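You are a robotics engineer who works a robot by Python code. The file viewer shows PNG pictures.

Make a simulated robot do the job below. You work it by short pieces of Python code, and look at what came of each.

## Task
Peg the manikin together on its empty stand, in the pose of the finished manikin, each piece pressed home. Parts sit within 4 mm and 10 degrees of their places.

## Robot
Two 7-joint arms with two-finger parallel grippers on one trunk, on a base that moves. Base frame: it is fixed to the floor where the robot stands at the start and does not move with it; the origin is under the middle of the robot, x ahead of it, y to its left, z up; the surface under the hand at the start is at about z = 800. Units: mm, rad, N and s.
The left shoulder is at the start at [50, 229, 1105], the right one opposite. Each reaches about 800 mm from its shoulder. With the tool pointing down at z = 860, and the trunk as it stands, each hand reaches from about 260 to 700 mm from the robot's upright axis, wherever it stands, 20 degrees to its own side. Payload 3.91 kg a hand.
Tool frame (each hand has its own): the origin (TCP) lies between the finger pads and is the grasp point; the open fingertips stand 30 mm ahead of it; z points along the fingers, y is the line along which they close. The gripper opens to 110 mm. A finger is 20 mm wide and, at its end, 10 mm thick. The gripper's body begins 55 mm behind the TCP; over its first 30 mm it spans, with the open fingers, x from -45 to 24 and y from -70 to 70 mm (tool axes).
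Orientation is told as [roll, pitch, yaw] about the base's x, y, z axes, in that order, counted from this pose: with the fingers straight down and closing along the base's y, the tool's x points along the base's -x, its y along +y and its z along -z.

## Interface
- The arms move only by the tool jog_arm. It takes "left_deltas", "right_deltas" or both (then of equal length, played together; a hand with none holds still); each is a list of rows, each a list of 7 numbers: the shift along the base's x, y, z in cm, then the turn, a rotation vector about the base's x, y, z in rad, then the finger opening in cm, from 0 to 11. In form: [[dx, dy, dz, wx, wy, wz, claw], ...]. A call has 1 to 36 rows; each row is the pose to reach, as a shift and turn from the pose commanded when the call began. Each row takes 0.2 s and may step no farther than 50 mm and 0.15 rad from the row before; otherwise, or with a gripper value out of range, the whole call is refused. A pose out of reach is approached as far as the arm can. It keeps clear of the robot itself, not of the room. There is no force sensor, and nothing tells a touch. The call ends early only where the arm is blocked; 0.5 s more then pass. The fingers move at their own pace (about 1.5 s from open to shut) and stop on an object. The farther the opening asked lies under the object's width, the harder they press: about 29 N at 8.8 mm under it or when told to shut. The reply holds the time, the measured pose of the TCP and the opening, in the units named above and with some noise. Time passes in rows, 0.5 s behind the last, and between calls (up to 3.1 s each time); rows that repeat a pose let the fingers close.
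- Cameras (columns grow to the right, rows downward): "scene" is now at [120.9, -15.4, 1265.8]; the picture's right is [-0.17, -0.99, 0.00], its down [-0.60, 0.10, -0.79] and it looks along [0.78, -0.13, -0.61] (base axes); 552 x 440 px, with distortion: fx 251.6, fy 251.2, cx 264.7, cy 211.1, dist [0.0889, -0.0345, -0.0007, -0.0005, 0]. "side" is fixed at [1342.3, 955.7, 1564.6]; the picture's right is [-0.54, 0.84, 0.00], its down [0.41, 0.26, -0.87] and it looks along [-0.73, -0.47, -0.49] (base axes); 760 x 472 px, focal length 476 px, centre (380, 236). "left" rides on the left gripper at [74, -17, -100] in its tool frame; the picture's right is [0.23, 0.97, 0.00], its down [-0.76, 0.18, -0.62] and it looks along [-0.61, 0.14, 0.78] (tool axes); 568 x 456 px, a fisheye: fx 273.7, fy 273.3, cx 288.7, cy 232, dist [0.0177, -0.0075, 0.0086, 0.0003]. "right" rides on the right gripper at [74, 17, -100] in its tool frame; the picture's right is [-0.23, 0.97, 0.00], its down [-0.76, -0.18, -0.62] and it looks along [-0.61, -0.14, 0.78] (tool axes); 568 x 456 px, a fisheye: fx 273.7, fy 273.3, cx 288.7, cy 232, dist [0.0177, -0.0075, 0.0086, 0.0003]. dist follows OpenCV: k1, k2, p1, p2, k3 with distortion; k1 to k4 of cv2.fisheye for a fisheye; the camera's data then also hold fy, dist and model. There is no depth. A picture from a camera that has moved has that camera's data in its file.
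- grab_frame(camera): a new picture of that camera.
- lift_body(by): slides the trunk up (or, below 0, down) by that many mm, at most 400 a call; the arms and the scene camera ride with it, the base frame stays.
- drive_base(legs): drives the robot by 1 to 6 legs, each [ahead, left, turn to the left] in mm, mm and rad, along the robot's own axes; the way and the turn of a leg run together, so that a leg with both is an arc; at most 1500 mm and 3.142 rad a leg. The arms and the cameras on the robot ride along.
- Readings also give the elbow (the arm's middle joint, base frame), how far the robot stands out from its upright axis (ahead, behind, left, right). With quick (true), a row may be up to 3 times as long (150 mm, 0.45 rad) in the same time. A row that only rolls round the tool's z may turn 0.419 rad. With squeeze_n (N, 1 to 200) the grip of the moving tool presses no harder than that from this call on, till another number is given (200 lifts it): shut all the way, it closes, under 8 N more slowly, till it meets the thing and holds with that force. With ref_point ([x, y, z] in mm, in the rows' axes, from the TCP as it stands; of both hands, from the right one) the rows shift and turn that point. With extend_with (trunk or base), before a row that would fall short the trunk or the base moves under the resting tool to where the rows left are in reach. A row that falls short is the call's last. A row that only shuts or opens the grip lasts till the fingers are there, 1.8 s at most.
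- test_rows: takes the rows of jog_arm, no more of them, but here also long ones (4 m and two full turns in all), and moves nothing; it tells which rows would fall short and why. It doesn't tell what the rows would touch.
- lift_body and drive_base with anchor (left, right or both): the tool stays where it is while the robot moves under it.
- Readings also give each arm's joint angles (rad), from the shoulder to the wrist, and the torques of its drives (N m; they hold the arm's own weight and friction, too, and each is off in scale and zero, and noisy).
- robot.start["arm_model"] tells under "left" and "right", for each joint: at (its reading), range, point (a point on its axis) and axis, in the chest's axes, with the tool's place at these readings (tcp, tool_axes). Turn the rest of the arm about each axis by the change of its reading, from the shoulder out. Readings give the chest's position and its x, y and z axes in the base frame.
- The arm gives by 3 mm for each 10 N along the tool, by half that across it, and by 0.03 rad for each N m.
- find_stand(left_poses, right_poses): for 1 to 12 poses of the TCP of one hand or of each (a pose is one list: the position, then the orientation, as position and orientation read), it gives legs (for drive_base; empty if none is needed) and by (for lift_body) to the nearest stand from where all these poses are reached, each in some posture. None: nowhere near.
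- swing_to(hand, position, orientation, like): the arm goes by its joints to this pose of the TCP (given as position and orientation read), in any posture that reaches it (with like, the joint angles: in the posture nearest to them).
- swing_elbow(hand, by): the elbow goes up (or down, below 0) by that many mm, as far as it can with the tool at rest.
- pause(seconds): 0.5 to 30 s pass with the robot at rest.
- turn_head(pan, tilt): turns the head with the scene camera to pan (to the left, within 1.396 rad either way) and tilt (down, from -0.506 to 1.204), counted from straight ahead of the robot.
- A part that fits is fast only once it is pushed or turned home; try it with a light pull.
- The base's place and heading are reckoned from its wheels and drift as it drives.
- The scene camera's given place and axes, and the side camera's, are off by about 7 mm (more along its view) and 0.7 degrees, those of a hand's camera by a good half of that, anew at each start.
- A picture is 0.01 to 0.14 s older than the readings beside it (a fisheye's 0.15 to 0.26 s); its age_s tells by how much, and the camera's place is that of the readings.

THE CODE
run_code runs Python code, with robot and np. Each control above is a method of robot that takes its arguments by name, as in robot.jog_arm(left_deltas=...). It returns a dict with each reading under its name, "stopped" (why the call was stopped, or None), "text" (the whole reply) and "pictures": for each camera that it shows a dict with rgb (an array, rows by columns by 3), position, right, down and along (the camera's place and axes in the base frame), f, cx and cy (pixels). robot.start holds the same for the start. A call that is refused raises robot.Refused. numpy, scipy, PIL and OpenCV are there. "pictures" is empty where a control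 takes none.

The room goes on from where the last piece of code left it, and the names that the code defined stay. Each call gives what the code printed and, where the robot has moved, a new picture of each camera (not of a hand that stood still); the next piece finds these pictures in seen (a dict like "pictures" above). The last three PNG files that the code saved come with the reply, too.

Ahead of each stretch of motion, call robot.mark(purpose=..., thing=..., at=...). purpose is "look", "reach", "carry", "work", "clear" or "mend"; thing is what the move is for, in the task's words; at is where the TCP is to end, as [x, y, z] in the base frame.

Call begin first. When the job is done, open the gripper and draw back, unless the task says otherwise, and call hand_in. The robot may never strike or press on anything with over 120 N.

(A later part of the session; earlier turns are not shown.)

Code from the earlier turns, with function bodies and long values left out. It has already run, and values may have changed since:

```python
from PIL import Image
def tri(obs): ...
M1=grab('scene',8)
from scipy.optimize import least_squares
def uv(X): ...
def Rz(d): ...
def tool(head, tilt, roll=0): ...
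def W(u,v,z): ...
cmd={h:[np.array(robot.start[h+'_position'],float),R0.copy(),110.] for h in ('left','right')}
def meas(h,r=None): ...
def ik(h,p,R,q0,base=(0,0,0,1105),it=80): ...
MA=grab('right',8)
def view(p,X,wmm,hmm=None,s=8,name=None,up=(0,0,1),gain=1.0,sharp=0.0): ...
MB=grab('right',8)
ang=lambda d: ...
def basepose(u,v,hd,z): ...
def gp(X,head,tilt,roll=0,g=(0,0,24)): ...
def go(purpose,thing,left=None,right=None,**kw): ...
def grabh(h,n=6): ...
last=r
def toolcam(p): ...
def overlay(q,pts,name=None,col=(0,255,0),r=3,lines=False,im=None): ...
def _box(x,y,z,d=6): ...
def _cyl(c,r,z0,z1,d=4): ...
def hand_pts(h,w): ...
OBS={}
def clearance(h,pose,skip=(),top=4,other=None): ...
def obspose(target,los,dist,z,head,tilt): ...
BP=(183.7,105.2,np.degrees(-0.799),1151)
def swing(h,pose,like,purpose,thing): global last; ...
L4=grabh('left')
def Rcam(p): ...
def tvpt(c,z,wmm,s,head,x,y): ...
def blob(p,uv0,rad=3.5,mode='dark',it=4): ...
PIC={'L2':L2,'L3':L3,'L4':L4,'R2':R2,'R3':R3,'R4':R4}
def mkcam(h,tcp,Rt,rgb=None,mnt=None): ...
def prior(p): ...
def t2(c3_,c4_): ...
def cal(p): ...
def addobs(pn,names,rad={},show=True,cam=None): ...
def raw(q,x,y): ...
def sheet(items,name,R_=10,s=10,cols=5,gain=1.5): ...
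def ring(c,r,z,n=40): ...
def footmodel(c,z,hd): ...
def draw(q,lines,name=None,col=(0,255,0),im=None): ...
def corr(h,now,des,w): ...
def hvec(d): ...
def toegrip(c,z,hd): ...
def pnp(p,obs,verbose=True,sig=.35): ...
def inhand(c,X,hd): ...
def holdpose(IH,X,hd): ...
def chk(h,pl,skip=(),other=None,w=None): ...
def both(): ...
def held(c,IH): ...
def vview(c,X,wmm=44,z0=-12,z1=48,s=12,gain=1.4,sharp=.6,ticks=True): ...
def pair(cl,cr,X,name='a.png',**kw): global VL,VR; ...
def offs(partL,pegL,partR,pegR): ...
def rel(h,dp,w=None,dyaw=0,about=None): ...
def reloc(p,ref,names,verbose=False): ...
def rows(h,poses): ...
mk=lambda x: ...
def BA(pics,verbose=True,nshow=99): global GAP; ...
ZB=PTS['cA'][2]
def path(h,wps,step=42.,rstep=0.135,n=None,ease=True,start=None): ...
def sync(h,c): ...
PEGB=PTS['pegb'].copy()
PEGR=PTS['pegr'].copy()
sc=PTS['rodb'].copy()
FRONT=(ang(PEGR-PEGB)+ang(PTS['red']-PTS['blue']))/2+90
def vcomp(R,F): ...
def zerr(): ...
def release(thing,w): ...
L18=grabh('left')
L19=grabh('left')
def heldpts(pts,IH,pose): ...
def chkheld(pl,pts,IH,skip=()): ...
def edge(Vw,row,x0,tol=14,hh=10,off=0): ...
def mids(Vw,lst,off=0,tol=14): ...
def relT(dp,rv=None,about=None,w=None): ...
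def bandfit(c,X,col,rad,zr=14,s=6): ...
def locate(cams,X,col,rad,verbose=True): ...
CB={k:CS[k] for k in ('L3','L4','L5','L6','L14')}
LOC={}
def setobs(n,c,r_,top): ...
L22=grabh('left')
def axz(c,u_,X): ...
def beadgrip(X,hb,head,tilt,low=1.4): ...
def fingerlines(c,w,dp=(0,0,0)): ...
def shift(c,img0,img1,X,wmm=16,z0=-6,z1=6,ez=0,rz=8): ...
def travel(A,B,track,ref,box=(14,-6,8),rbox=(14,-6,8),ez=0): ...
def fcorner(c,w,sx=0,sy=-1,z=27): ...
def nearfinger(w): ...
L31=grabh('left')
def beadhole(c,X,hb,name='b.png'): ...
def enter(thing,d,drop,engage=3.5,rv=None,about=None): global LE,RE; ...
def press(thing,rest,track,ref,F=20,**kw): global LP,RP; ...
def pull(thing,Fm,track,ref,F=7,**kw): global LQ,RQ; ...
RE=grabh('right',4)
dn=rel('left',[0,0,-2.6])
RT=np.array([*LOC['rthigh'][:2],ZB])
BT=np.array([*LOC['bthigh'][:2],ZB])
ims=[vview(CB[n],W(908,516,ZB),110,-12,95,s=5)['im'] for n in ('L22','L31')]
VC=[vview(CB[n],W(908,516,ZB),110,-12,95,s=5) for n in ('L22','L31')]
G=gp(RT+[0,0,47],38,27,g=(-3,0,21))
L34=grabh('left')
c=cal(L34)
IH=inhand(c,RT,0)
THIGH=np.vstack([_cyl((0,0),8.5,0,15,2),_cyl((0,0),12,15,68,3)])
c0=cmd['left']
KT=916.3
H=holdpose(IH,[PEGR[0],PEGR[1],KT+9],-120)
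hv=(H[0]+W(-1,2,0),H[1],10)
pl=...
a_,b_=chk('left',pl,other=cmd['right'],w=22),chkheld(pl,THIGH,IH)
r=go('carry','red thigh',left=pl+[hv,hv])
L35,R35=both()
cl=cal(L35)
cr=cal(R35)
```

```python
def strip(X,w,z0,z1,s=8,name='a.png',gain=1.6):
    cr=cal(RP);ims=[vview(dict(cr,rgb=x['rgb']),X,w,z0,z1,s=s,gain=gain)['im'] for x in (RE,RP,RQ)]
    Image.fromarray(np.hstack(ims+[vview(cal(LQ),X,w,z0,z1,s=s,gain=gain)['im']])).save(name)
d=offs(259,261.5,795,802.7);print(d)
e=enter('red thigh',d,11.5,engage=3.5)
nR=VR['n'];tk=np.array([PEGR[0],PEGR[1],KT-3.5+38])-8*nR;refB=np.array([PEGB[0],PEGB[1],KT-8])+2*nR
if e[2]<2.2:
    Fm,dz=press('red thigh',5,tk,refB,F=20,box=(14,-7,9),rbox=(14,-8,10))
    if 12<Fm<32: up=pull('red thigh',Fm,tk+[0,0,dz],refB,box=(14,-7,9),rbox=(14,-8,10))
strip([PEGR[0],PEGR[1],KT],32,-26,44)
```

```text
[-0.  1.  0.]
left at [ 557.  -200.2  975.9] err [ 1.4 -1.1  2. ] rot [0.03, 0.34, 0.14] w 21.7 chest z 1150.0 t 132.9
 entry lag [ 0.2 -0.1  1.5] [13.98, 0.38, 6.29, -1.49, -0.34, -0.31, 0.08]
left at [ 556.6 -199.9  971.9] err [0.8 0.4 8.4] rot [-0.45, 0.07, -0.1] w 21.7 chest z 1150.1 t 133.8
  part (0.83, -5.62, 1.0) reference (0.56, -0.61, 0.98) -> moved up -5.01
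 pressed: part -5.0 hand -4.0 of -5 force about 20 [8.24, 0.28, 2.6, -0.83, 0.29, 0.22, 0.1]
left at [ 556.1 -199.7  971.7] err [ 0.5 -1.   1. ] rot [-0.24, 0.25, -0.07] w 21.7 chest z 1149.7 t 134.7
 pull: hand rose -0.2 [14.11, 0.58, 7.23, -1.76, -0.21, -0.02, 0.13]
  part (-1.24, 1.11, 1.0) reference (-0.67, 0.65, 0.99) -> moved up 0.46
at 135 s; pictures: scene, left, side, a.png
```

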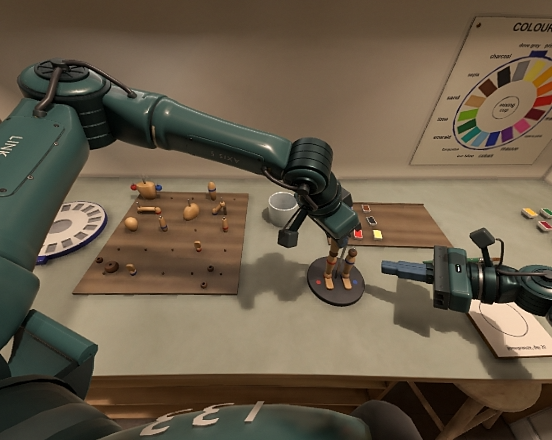

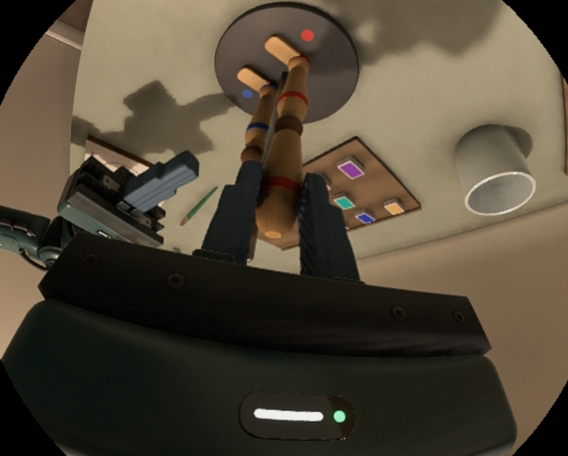

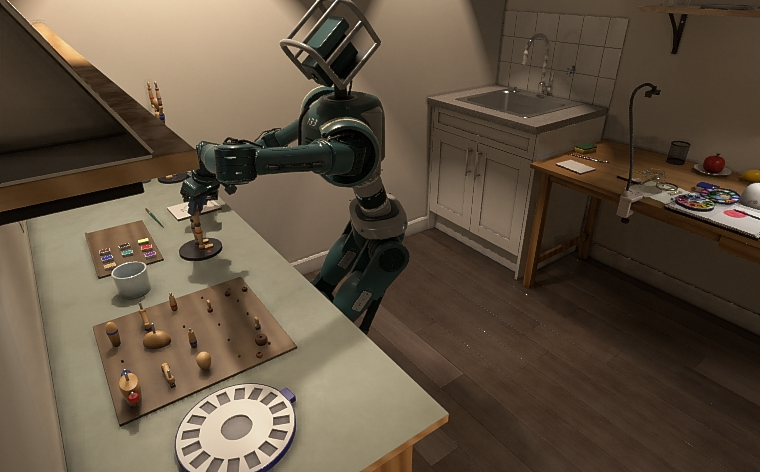

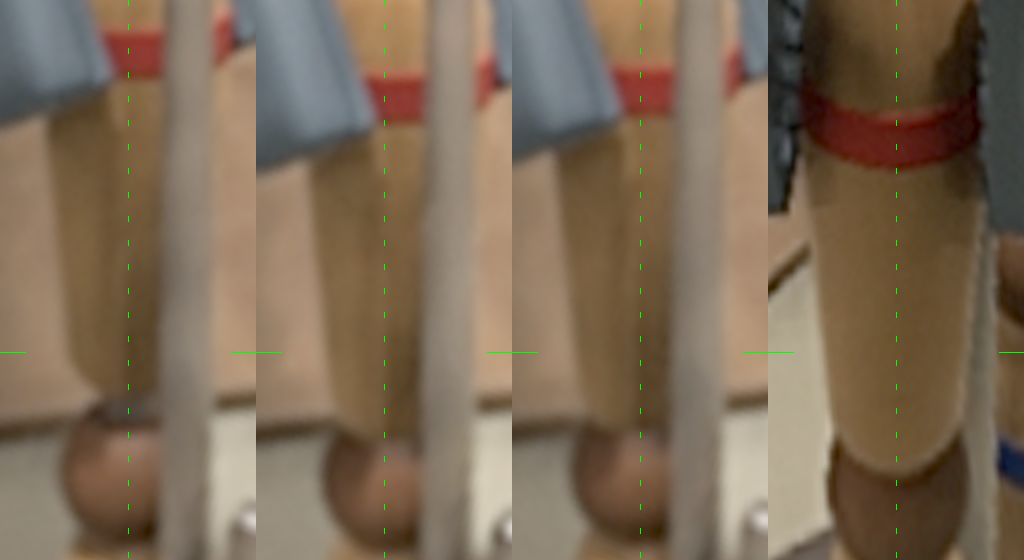

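```python
a=rel('left',-vcomp(cmd['left'][1],5.5));z0=meas('left')[0][2]
r=go('work','red thigh',left=[a,a,a]);R36=grabh('right',4);print(r['left_joint torques'],meas('left')[0][2]-z0)
bandp=np.array([PEGR[0],PEGR[1],KT+31]);beadp=np.array([PEGR[0],PEGR[1],KT-20])-5*nR
for A,B in ((RP,RQ),(RQ,R36)): travel(A,B,bandp,beadp,box=(5,-6,6),rbox=(10,-6,6))
```

```text
left at [ 555.8 -199.3  971.7] err [ 0.3 -1.  -0.5] rot [-0.13, 0.27, -0.07] w 21.7 chest z 1149.8 t 135.4
[15.19, 0.52, 8.32, -1.91, -0.24, -0.04, 0.19] 0.0
  part (-1.19, 0.93, 0.98) reference (-1.13, 1.07, 0.98) -> moved up -0.14
  part (-0.82, 0.18, 0.99) reference (-0.51, 0.17, 1.0) -> moved up 0.01
at 135 s; pictures: scene, side
```

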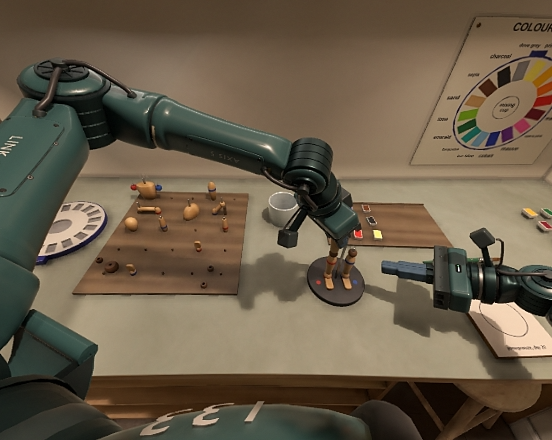

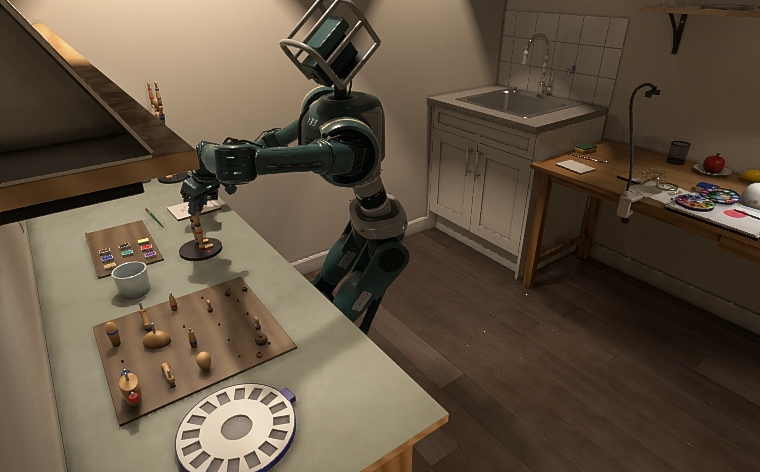

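```python
release('red thigh',29)
OBS['rthighS']=np.vstack([_cyl(PEGR,9.5,908,930,3),_cyl(PEGR,12,930,965,3),_cyl(PEGR,8,965,977,3)])
sync('left',meas('left'));c0=cmd['left']
G=gp(BT+[0,0,47],5,22,g=(-3,0,21))
pl=path('left',[(c0[0]-hvec(-82)*24+[0,0,22],c0[1],31),(W(660,130,1000),tool(-55,25),34),(W(845,290,945),tool(-2,22),38),(G[0]-hvec(5)*12+[0,0,34],G[1],38),(G[0],G[1],36)])
a_=chk('left',pl[1:],other=cmd['right'],skip=['bthigh']);print(len(pl),a_)
assert a_[0][0]>3.5
r=go('reach','blue thigh',left=pl+[(G[0],G[1],10)]);print(r['left_joint angles'])
L37=grabh('left');c=cal(L37);IH=inhand(c,BT,0);print(IH[0])
assert 19<r['left_width']<25 and abs(IH[0][1])<3
OBS.pop('bthigh');sync('left',c);c0=cmd['left']
H=holdpose(IH,[PEGB[0],PEGB[1],KT+9],88);hv=(H[0]+W(0,-2,0),H[1],10)
pl=path('left',[(c0[0]+[0,0,22],c0[1],10),(c0[0]+W(-30,-25,95),tool(15,22),10),(W(690,60,1070),tool(70,20),10),(hv[0]+W(36,-6,62),tool(90,22),10),(hv[0]+W(8,-5,20),hv[1],10),(hv[0]+[0,0,6],hv[1],10),hv])
a_,b_=chk('left',pl,other=cmd['right'],w=22),chkheld(pl,THIGH,IH);print(len(pl),a_,b_,clearance('left',(H[0]-[0,0,17],H[1],28),other=cmd['right']))
assert a_[0][0]>3 and b_[0][0]>4
r=go('carry','blue thigh',left=pl+[hv,hv]);print(r['left_joint angles'])
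L38,R38=both();cl=cal(L38);cr=cal(R38)
pair(cl,cr,[PEGB[0],PEGB[1],KT],z0=-20,z1=62,gain=1.5);print(held(cl,IH)[0]-[PEGB[0],PEGB[1],KT])
```

```text
left at [ 555.5 -198.   974.3] err [-0.   0.3  2.1] rot [-0.31, 0.34, 0.17] w 29.3 chest z 1149.9 t 136.0
 hand sprang by 2.6
16 [(21.1, 0, 'fingers', 'rthighS'), (35.0, 14, 'fingers', 'pelvis'), (35.3, 13, 'fingers', 'pelvis'), (35.6, 1, 'fingers', 'rthighS')]
left at [946.2 -34.5 868.2] err [ 1.  -0.6 -3.2] rot [-0.12, 0.1, -0.0] w 22.0 chest z 1149.5 t 140.0
[1.545, 0.686, -1.965, 0.864, -1.681, 1.072, -1.965]
[13.7  0.9 62.2]
17 [(8.6, 15, 'fingers', 'rod'), (8.6, 16, 'fingers', 'rod'), (14.7, 14, 'fingers', 'rod'), (34.3, 13, 'fingers', 'rod')] [(7.9, 15, 'rod'), (7.9, 16, 'rod'), (9.3, 16, 'bshinS'), (12.0, 14, 'rod')] [(8.6, 'fingers', 'rod'), (15.1, 'fingers', 'rthighS'), (26.1, 'fingers', 'bshinS'), (39.6, 'fingers', 'rshinS')]
Traceback (most recent call last):
  File "code72", line 17, in <module>
    r=go('carry','blue thigh',left=pl+[hv,hv]);print(r['left_joint angles'])
  File "code18", line 7, in go
    if not t.startswith('every'): raise RuntimeError(t)
                                  ^^^^^^^^^^^^^^^^^^^^^
RuntimeError: left hand would fall short: row 13 (row 13: joint 6 at its end (1 is at the shoulder); short by 17.0 mm and 0.052 rad; another posture of the arm reaches the last pose; with extend_with the robot looks for a place from which the rows are in reach)
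at 140 s; pictures: scene, left, side
```

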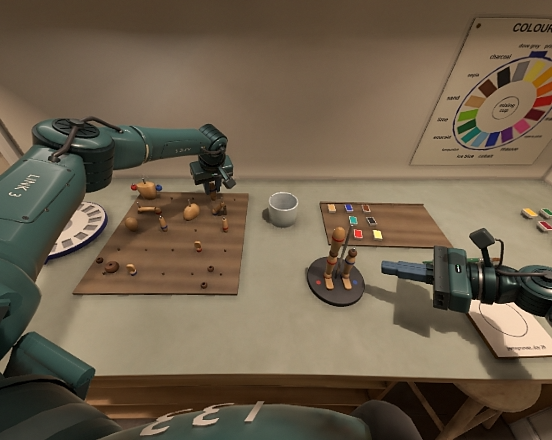

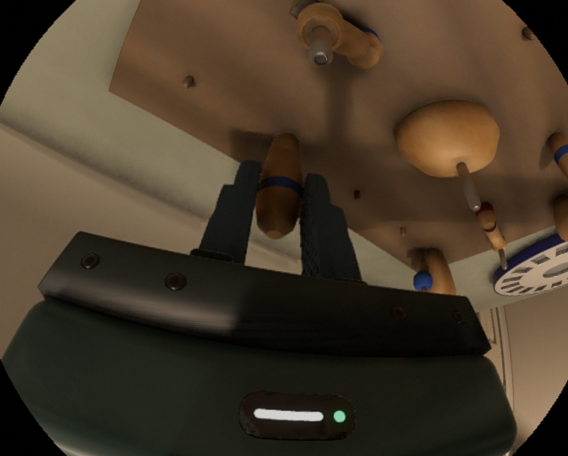

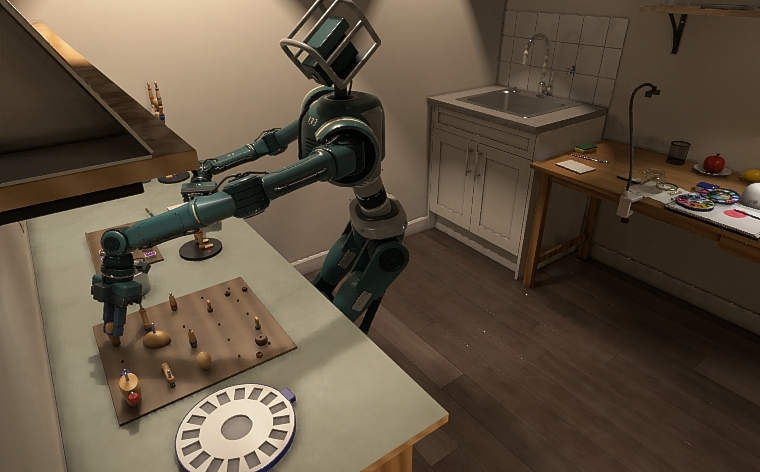

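```python
pl=path('left',[(c0[0]+[0,0,22],c0[1],10),(c0[0]+W(-25,-25,90),tool(15,22),10),(W(700,70,1010),tool(65,18),10),(hv[0]+W(48,4,20),tool(86,19),10),(hv[0]+W(12,-6,13),hv[1],10),(hv[0]+[0,0,5],hv[1],10),hv])
a_,b_=chk('left',pl,other=cmd['right'],w=22),chkheld(pl,THIGH,IH);print(len(pl),a_,b_)
assert a_[0][0]>3 and b_[0][0]>4
r=go('carry','blue thigh',left=pl+[hv,hv]);print(r['left_joint angles'])
L38,R38=both();cl=cal(L38);cr=cal(R38)
pair(cl,cr,[PEGB[0],PEGB[1],KT],z0=-20,z1=62,gain=1.5);print(held(cl,IH)[0]-[PEGB[0],PEGB[1],KT])
```

```text
16 [(8.6, 14, 'fingers', 'rod'), (8.6, 15, 'fingers', 'rod'), (19.3, 13, 'fingers', 'rod'), (22.2, 12, 'fingers', 'rod')] [(7.9, 14, 'rod'), (7.9, 15, 'rod'), (9.3, 15, 'bshinS'), (12.6, 14, 'bshinS')]
left at [ 544.8 -264.   989.8] err [ 0.3 -0.3  1.7] rot [-0.23, 0.31, -0.01] w 21.5 chest z 1149.4 t 143.9
[1.684, -0.169, -1.792, 0.667, -1.271, 1.888, 0.101]
views: centre columns 264.0 792.0 row 744 sight 99.0 47.6
[-1.4 -2.  10.3]
at 144 s; pictures: scene, left, side, a.png
```

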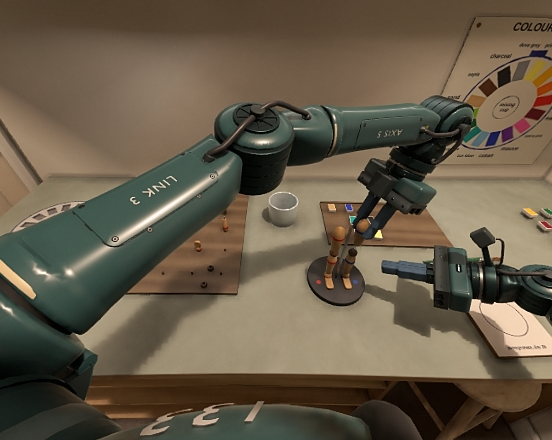

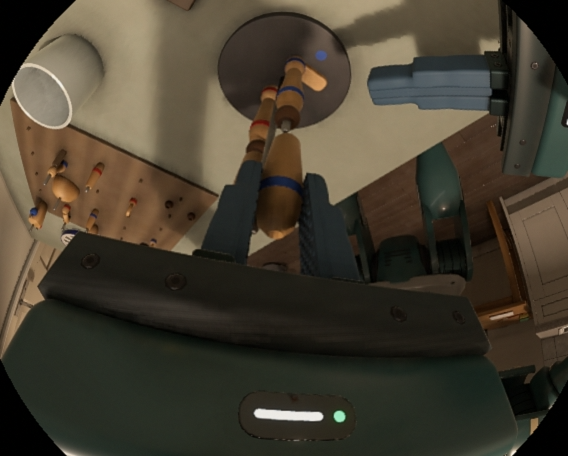

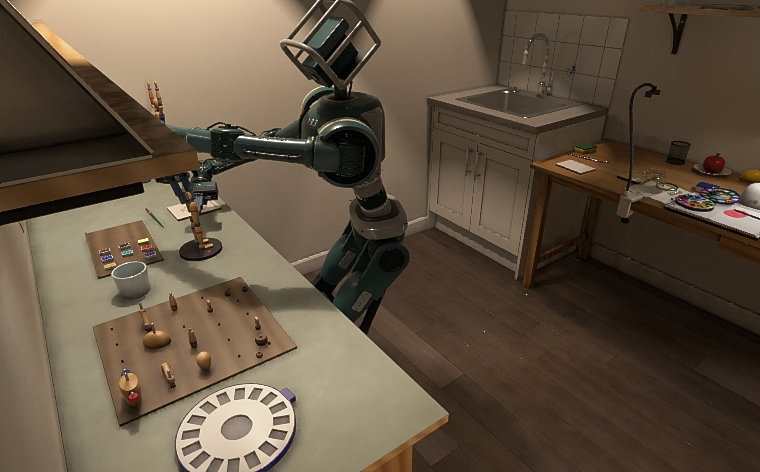

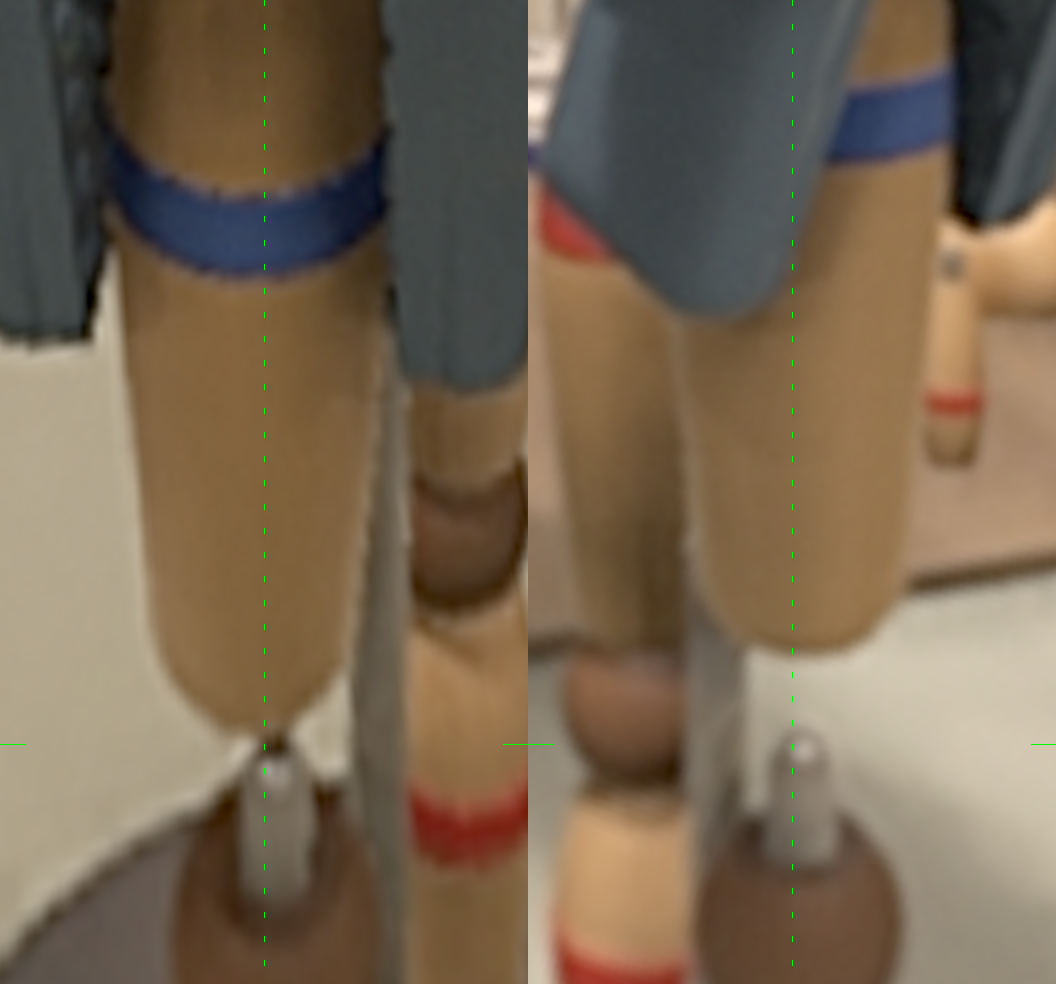

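```python
d=offs(253.5,276,804,803.5);print(d)
e=enter('blue thigh',d,10.7,engage=3)
nR=VR['n'];tk=np.array([PEGB[0],PEGB[1],KT-3+42])+8*nR;refB=np.array([PEGB[0],PEGB[1],KT-24])+5*nR
if e[2]<2.4:
    Fm,dz=press('blue thigh',5.3,tk,refB,F=20,box=(8,-6,6),rbox=(12,-7,7))
    if 12<Fm<32: up=pull('blue thigh',Fm,tk+[0,0,dz],refB,F=9,box=(8,-6,6),rbox=(12,-7,7))
strip([PEGB[0],PEGB[1],KT],32,-26,44)
```

```text
[-1.6 -1.8  0. ]
left at [ 546.1 -261.7  976.6] err [0.  0.2 2.2] rot [-0.23, 0.41, -0.03] w 21.5 chest z 1149.4 t 145.1
 entry lag [-0.3  0.5  0.5] [16.41, 2.04, 3.36, -2.0, -0.13, 0.39, 0.12]
left at [ 545.9 -261.7  969.8] err [-0.1 -0.8  6.3] rot [-0.36, 0.62, 0.0] w 21.5 chest z 1148.2 t 146.0
  part (-0.46, -7.65, 0.99) reference (-0.05, -0.15, 1.0) -> moved up -7.5
 pressed: part -7.5 hand -6.8 of -5.3 force about 12 [11.68, 1.37, 1.68, -1.62, -0.65, -0.14, 0.09]
left at [ 546.4 -261.9  969.8] err [0.3 0.1 0.4] rot [-0.24, 0.68, -0.03] w 21.5 chest z 1150.1 t 146.9
 pull: hand rose 0.0 [18.15, 2.77, 3.73, -2.5, -0.56, 0.38, 0.2]
  part (0.23, 0.32, 1.0) reference (0.17, 0.34, 1.0) -> moved up -0.02
at 147 s; pictures: scene, left, side, a.png
```

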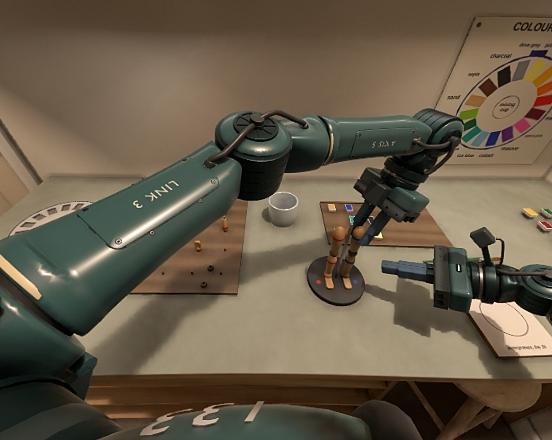

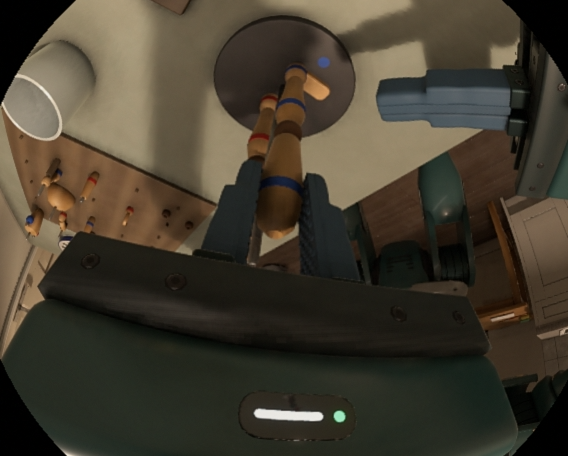

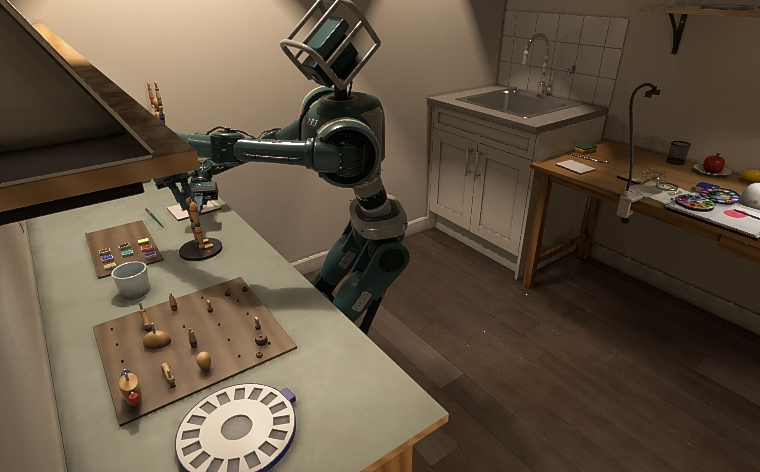

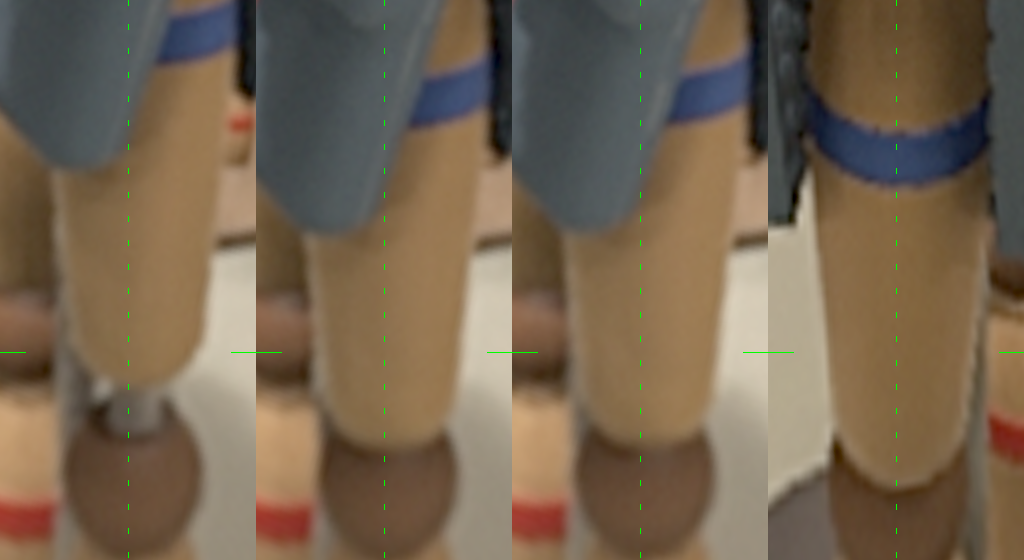

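```python
CB['L37']=cal(L37);CB['L34']=cal(L34);PIC['L37']=L37
obs=[(CB['L4'],*blob(L4,(209,217),3,'bright')),(CB['L18'],*blob(L18,(526,110),4,'bright')),(CB['L19'],*blob(L19,(546,147),4,'bright')),(CB['L22'],*blob(L22,(290,19),6,'bright')),(CB['L14'],*blob(CB['L14'],(462,238),4,'bright'))]
PV,e=tri(obs);print(uv(PV),e)
ns=('L37','L14','L15','L18','L4','L22')
Vs=[vview(CB[n],[PV[0],PV[1],ZB],70,-22,66,s=5,gain=1.5) for n in ns];print([ang(v['a']) for v in Vs])
Image.fromarray(np.vstack([np.hstack([v['im'] for v in Vs[:3]]),np.hstack([v['im'] for v in Vs[3:]])])).save('a.png')
ms=[vview(dict(p),[212.6,-829.7,990],76,-45,45,s=5,gain=1.2) for p in (MA,MB,M1)];print([ang(v['a']) for v in ms])
Image.fromarray(np.hstack([v['im'] for v in ms])).save('b.png')
```

```text
[826.2 364.6 867.1] [0.7, 0.4, 0.4, 0.5, 0.9]
[60.5, -75.0, -74.1, 54.2, 0.9, -26.9]
[-68.6, -136.5, -78.3]
at 147 s; pictures: a.png, b.png
```

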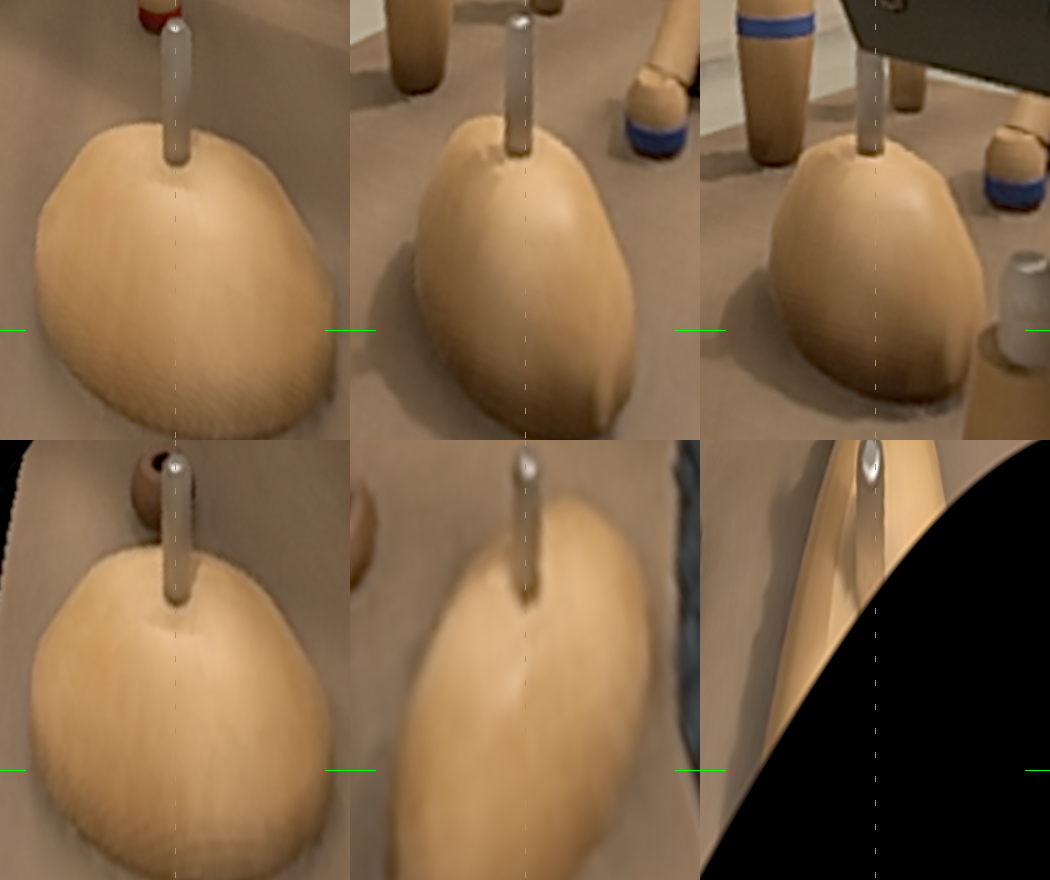

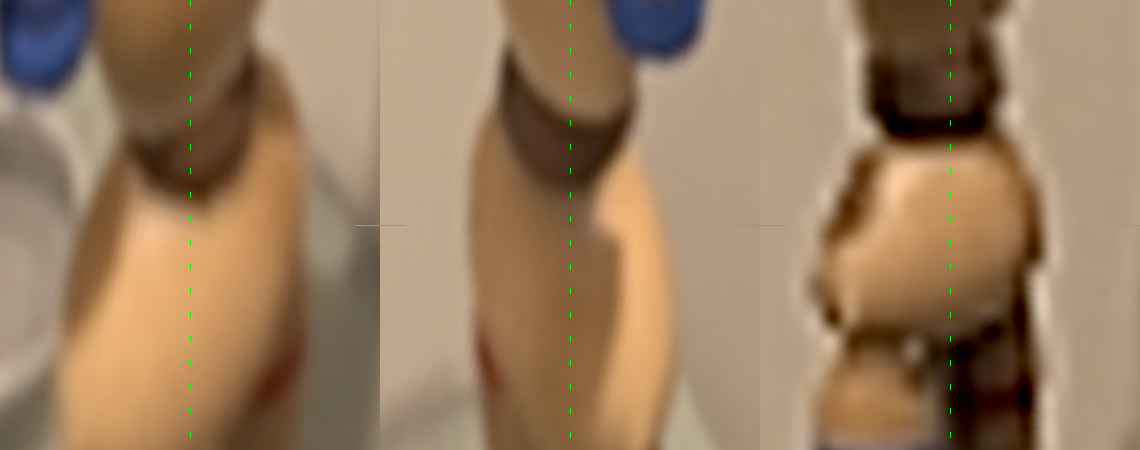

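```python
def ellfit(tans,x0,fix=None):
    """tans: (view, column of the outline's left extreme, of its right extreme)"""
    def f(x):
        res=[]
        for v,l,r_ in tans:
            for col,sg in ((l,-1),(r_,1)):
                if col is None: continue
                Pq=v['X']+v['n']*(col-v['w']/2)/v['s'];dd=(Pq-v['position'])[:2];dd/=np.linalg.norm(dd);n=np.array([dd[1],-dd[0]])
                e1=hvec(x[4])[:2];h=np.hypot(x[2]*(n@e1),x[3]*(n@[-e1[1],e1[0]]))
                res.append(n@(Pq[:2]-x[:2])-sg*h)
        if fix is not None: res+=list((x[:4]-fix[0])*fix[1])
        return np.array(res)
    s=least_squares(f,x0);print('fit',s.x,s.fun.round(1));return s.x
xe=ellfit([(Vs[0],36,335),(Vs[1],65,285),(Vs[2],70,285),(Vs[3],31,331),(Vs[4],40,303)],np.r_[PV[:2],31,18,-47]);print(PV)
PELV=np.array([PV[0],PV[1],ZB]);PHI=xe[4]
e_=_cyl((0,0),31,0,34,3);e_[:,1]*=19/31;PELP=e_.copy()
OBS['pelvis']=e_@Rz(PHI).T+PELV;OBS['pelpeg']=_cyl(PV,2.5,840,868,2)
OBS['bthighS']=np.vstack([_cyl(PEGB,9.5,908,930,3),_cyl(PEGB,12,930,965,3),_cyl(PEGB,8,965,977,3)])
O3=obspose(sc,48,180,1062,42,72)
G=gp(PELV+[0,0,51],28,8,g=(0,0,19))
IH=inhand(dict(tcp=G[0],Rt=G[1]),PELV,PHI);H=holdpose(IH,[sc[0],sc[1],990],FRONT-90-180)
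for ps in (G,H): print(ik('left',ps[0],ps[1],[1.6,.7,-1.8,1.3,-1.6,1.4,-1.6],BP)[:3])
print(clearance('left',(*G,16)),clearance('left',(*H,5),other=O3),ik('right',O3[0],O3[1],last['right_joint angles'],BP)[:3])
```

```text
fit [902.8  44.   30.1  19.3 -49.1] [-0.5 -0.  -0.6 -0.6  0.3 -0.4 -0.6 -0.4  0.5  0.5]
[902.   44.3 867.1]
(array([ 1.5,  1. , -1.7,  1.1, -1.7,  1.3, -1.7]), np.float64(1.1345356936113022e-13), np.float64(0.67775694140472))
(array([ 2. ,  0.3, -1.8,  1.5, -1.3,  1.5, -1.7]), np.float64(7.237677054721759e-14), np.float64(0.537897667609522))
[(4.7, 'fingers', 'pelvis'), (5.6, 'fingers', 'pelpeg'), (38.8, 'fingers', 'board level'), (44.7, 'fingers', 'bua')] [(47.1, 'fingers', 'rod'), (51.7, 'fingers', 'rthighS'), (52.2, 'fingers', 'bthighS'), (91.1, 'fingers', 'other hand')] (array([ 0.9,  0.8, -1.1,  1.6, -0.8,  0.9, -1.3]), np.float64(2.3486964211609653e-13), np.float64(0.9388070971169975))
at 147 s; pictures: none, as the robot has not moved
```

```python
release('blue thigh',29)
sync('left',meas('left'));c0=cmd['left']
pl=path('left',[(c0[0]-hvec(93)*10+[0,0,36],tool(90,16),30),(W(645,-10,1035),tool(75,9),26),(W(790,300,965),tool(36,8),20),(G[0]+W(-2,-2,36),G[1],18),(G[0],G[1],16)])
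pr=[cmd['right']]*6+path('right',[O3],n=6)
a_=chk('left',pl,other=cmd['right'],skip=['pelpeg','pelvis']);print(len(pl),a_)
assert a_[0][0]>3
r=go('reach','pelvis',left=pl+[(G[0],G[1],0)],right=pr);print(r['left_joint angles'])
L39=grabh('left');c=cal(L39);IH=inhand(c,PELV,PHI);print(IH[0])
def oval(X,hd,a,b,z):
    t=np.linspace(0,2*np.pi,60);return np.c_[a*np.cos(t),b*np.sin(t),np.full(60,z)]@Rz(hd).T+X
draw(view(c,PELV+[0,0,15],80,70,s=7,gain=1.4),[oval(PELV,PHI,30.1,19.3,13)],'b.png')
assert 1<r['left_width']<6.5
OBS.pop('pelvis');OBS.pop('pelpeg');sync('left',c);c0=cmd['left'];RODT=981.5;LAT=FRONT-90
H=holdpose(IH,[sc[0],sc[1],RODT+10],LAT-180);hv=(H[0],H[1],0)
pl=path('left',[(c0[0]+[0,0,24],c0[1],0),(c0[0]+W(-25,-35,105),tool(20,8),0),(W(640,100,1078),tool(-20,8),0),(hv[0]+W(0,14,14),hv[1],0),(hv[0]+[0,0,5],hv[1],0),hv])
a_,b_=chk('left',pl,other=cmd['right'],w=5),chkheld(pl,PELP,IH);print(len(pl),a_,b_)
assert a_[0][0]>3 and b_[0][0]>4
r=go('carry','pelvis',left=pl+[hv,hv]);print(r['left_joint angles'])
L40,R40=both();cl=cal(L40);cr=cal(R40)
pair(cl,cr,[sc[0],sc[1],RODT],wmm=66,z0=-50,z1=66,s=8,gain=1.5);print(held(cl,IH))
```

```text
left at [ 548.2 -262.3  971.3] err [ 2.1 -0.3  1.9] rot [-0.45, 0.13, 0.04] w 29.5 chest z 1150.3 t 147.5
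 hand sprang by 1.5
17 [(2.8, 0, 'fingers', 'bthighS'), (13.3, 1, 'fingers', 'bthighS'), (23.8, 2, 'fingers', 'rod'), (36.4, 3, 'fingers', 'rthighS')]
Traceback (most recent call last):
  File "code77", line 7, in <module>
    assert a_[0][0]>3
           ^^^^^^^^^^
AssertionError
at 148 s; pictures: scene, left, side
```

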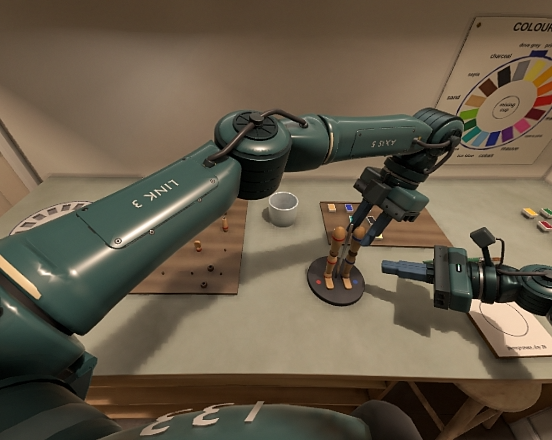

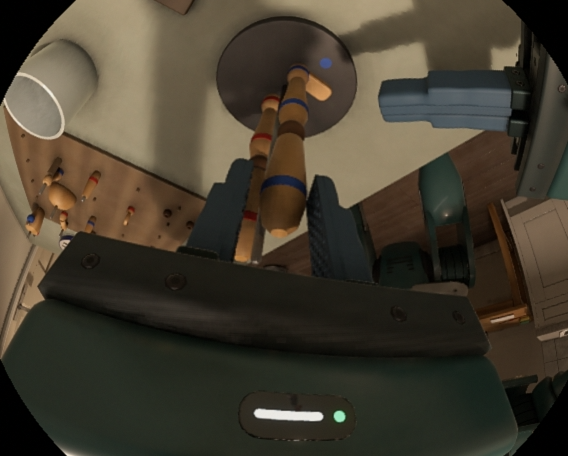

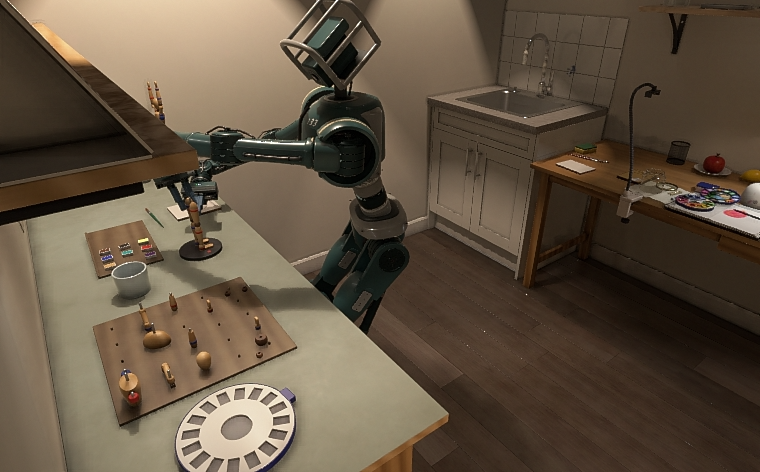

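```python
r=go('reach','pelvis',left=pl+[(G[0],G[1],0)],right=pr);print(r['left_joint angles'])
L39=grabh('left');c=cal(L39);IH=inhand(c,PELV,PHI);print(IH[0])
def oval(X,hd,a,b,z):
    t=np.linspace(0,2*np.pi,60);return np.c_[a*np.cos(t),b*np.sin(t),np.full(60,z)]@Rz(hd).T+X
draw(view(c,PELV+[0,0,15],80,70,s=7,gain=1.4),[oval(PELV,PHI,30.1,19.3,13)],'b.png')
assert 1<r['left_width']<6.5
OBS.pop('pelvis');OBS.pop('pelpeg');sync('left',c);c0=cmd['left'];RODT=981.5;LAT=FRONT-90
H=holdpose(IH,[sc[0],sc[1],RODT+10],LAT-180);hv=(H[0],H[1],0)
pl=path('left',[(c0[0]+[0,0,24],c0[1],0),(c0[0]+W(-25,-35,105),tool(20,8),0),(W(640,100,1078),tool(-20,8),0),(hv[0]+W(0,14,14),hv[1],0),(hv[0]+[0,0,5],hv[1],0),hv])
a_,b_=chk('left',pl,other=cmd['right'],w=5),chkheld(pl,PELP,IH);print(len(pl),a_,b_)
assert a_[0][0]>3 and b_[0][0]>4
r=go('carry','pelvis',left=pl+[hv,hv]);print(r['left_joint angles'])
L40,R40=both();cl=cal(L40);cr=cal(R40)
pair(cl,cr,[sc[0],sc[1],RODT],wmm=66,z0=-50,z1=66,s=8,gain=1.5);print(held(cl,IH))
```

```text
left at [898.6  43.9 875.4] err [-1.   0.8 -0.5] rot [0.06, 0.01, -0.2] w 4.7 chest z 1151.1 t 151.9
right at [ 473.6 -304.4  960.6] err [ 1.   0.7 -0.1] rot [0.01, -0.02, 0.2] w 0.1 chest z 1151.1 t 151.9
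[1.559, 0.944, -1.861, 1.129, -1.592, 1.286, -1.649]
[ 6.1 -1.5 68.5]
16 [(47.6, 15, 'fingers', 'rod'), (51.0, 14, 'fingers', 'rod'), (58.2, 0, 'fingers', 'bua'), (60.6, 13, 'fingers', 'rod')] [(14.8, 15, 'bthighS'), (14.8, 15, 'rthighS'), (18.1, 14, 'bthighS'), (18.2, 14, 'rthighS')]
left at [ 548.8 -229.7 1060.3] err [ 0.3 -0.5  0.1] rot [-0.11, -0.13, 0.4] w 4.7 chest z 1148.0 t 155.7
[1.883, 0.265, -1.677, 1.475, -1.41, 1.555, -1.724]
views: centre columns 264.0 792.0 row 528 sight -26.0 48.0
(array([ 550.4, -232.2,  991.5]), -109.9)
at 156 s; pictures: scene, right, left, side, b.png, a.png
```

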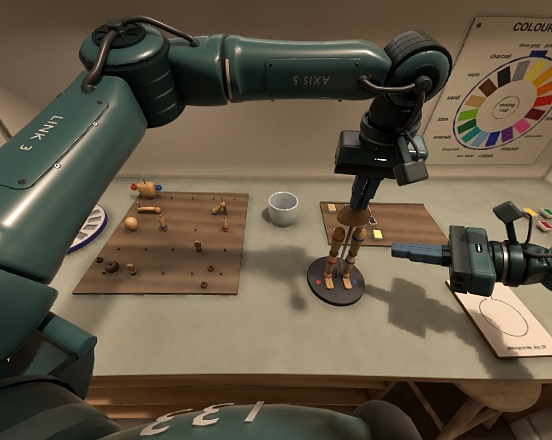

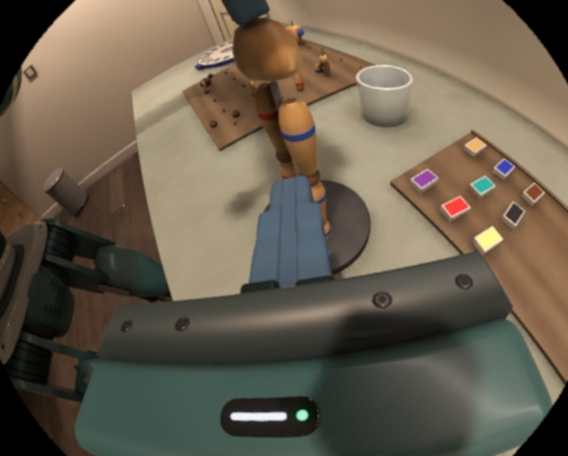

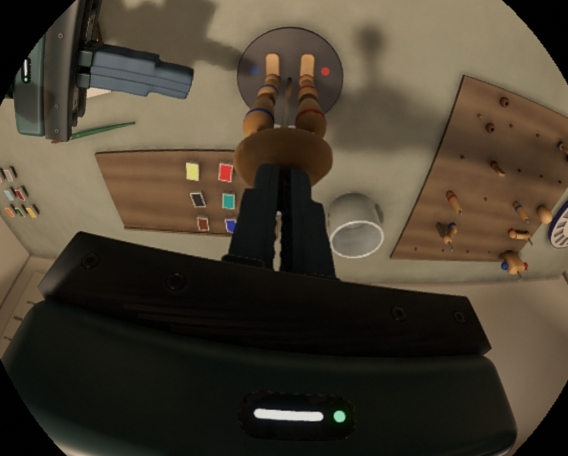

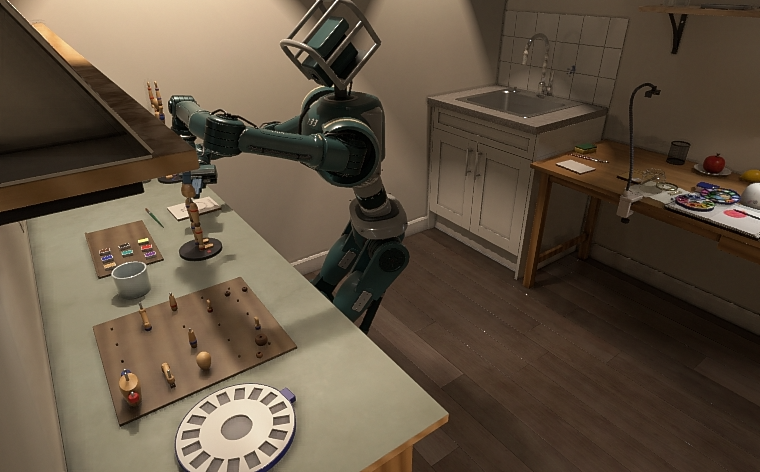

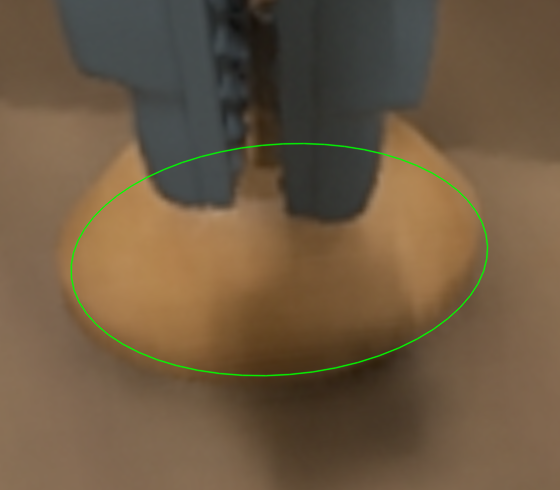

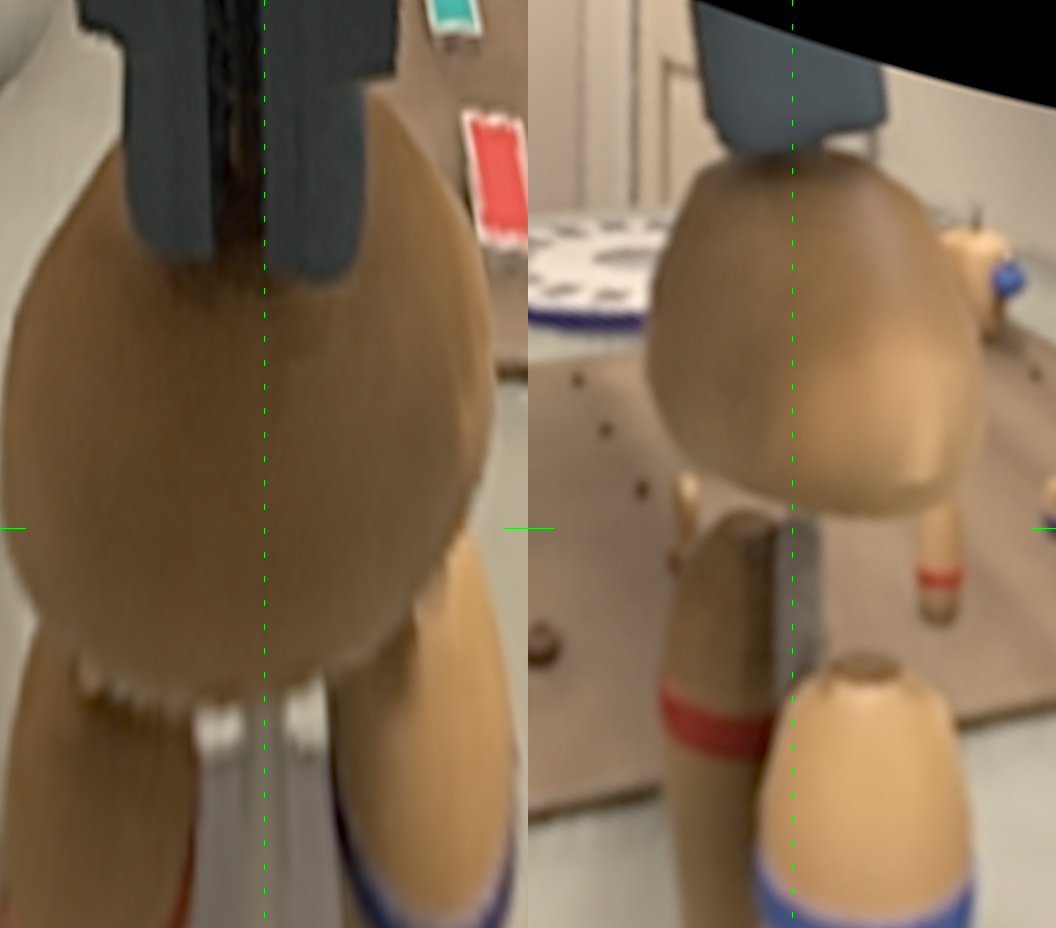

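```python
mids(VL,[(760,246,287),(850,246,287)],tol=8);mids(VR,[(560,779,822),(610,779,824)],528,tol=8)
def extreme(Vw,rows_,x0,side,off=0,tol=14):
    es=[edge(Vw,r_,x0,tol,hh=6,off=off) for r_ in rows_];print(np.round(es,1));return (min if side<0 else max)(es)
VL2=vview(cl,[sc[0],sc[1],RODT],80,-50,66,s=8,gain=1.5)
l1=extreme(VL2,range(380,500,20),58,-1);r1=extreme(VL2,range(330,450,20),550,1)
l2=extreme(VR,range(320,400,15),647,-1,528);r2=extreme(VR,range(360,450,15),981,1,528)
x=ellfit([(VL2,l1,r1),(VR,l2-528,r2-528)],np.r_[sc[:2],30.1,19.3,LAT],fix=(np.r_[sc[:2],30.1,19.3],np.array([0,0,1,1])))
print('centre from the assumed axis',x[:2]-sc[:2],'heading',x[4],LAT)
print('in views',(x[:2]-sc[:2])@VL['n'][:2]*8+264,(x[:2]-sc[:2])@VR['n'][:2]*8+792)
```

```text
row 760: 252.7 285.2 mid 268.9 width 4.1
row 850: 251.6 289.5 mid 270.6 width 4.7
row 560: 775.6 820.9 mid 798.2 width 5.7
row 610: 774.9 821.8 mid 798.4 width 5.9
[58.6 56.7 54.9 53.8 54.3 53.9]
[543.7 542.8 551.7 547.2 550.  546.7]
[639.4 648.8 645.7 644.4 646.2 651.9]
[981.1 969.5 969.1 976.8 985.8 984.9]
fit [ 552.8 -232.    30.7   19.3   70.9] [-0.4  0.3  0.1  0.1  0.   0.   0.6  0. ]
centre from the assumed axis [2.1 0.4] heading 70.93487016857897 69.65
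in views 253.82433109299606 802.4339894130692
at 156 s; pictures: none, as the robot has not moved
```

```python
d=offs(253,267.5,802.4,798.5);print(d)
e=enter('pelvis',d,10,engage=3)
nR=VR['n'];tk=np.array([sc[0],sc[1],RODT-3+18])-14*nR;refB=np.array([PEGB[0],PEGB[1],950])+7*nR
kw=dict(box=(16,-12,14),rbox=(16,-9,9))
if e[2]<2.4:
    Fm,dz=press('pelvis',5.3,tk,refB,F=20,**kw)
    if 11<Fm<32: up=pull('pelvis',Fm,tk+[0,0,dz],refB,F=9,**kw)
strip([sc[0],sc[1],RODT],52,-44,44,s=5)
```

```text
[1.7 1.2 0. ]
left at [ 546.1 -230.5 1046.9] err [-0.7 -0.1 -0.3] rot [-0.0, -0.06, 0.01] w 4.7 chest z 1148.0 t 157.0
 entry lag [-1.   0.4 -0.4] [15.14, 1.89, 6.85, -2.25, -0.21, -0.22, 0.17]
left at [ 547.  -230.  1041.3] err [-0.2  0.6  5.3] rot [-0.13, -0.25, 0.01] w 4.7 chest z 1148.3 t 157.9
  part (2.36, -0.07, 0.89) reference (0.39, -0.41, 1.0) -> moved up 0.34
 pressed: part 0.3 hand -5.6 of -5.3 force about 19 [9.41, -0.94, 3.58, -1.54, 0.06, -0.57, 0.04]
left at [ 547.1 -230.5 1041.4] err [ 0.4 -0.2 -2.9] rot [-0.07, -0.16, -0.11] w 4.7 chest z 1148.5 t 158.8
 pull: hand rose 0.1 [17.48, 0.56, 8.32, -3.38, -0.25, -0.38, 0.02]
  part (-0.32, 0.39, 1.0) reference (-0.46, 0.38, 1.0) -> moved up 0.01
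at 159 s; pictures: scene, left, side, a.png
```

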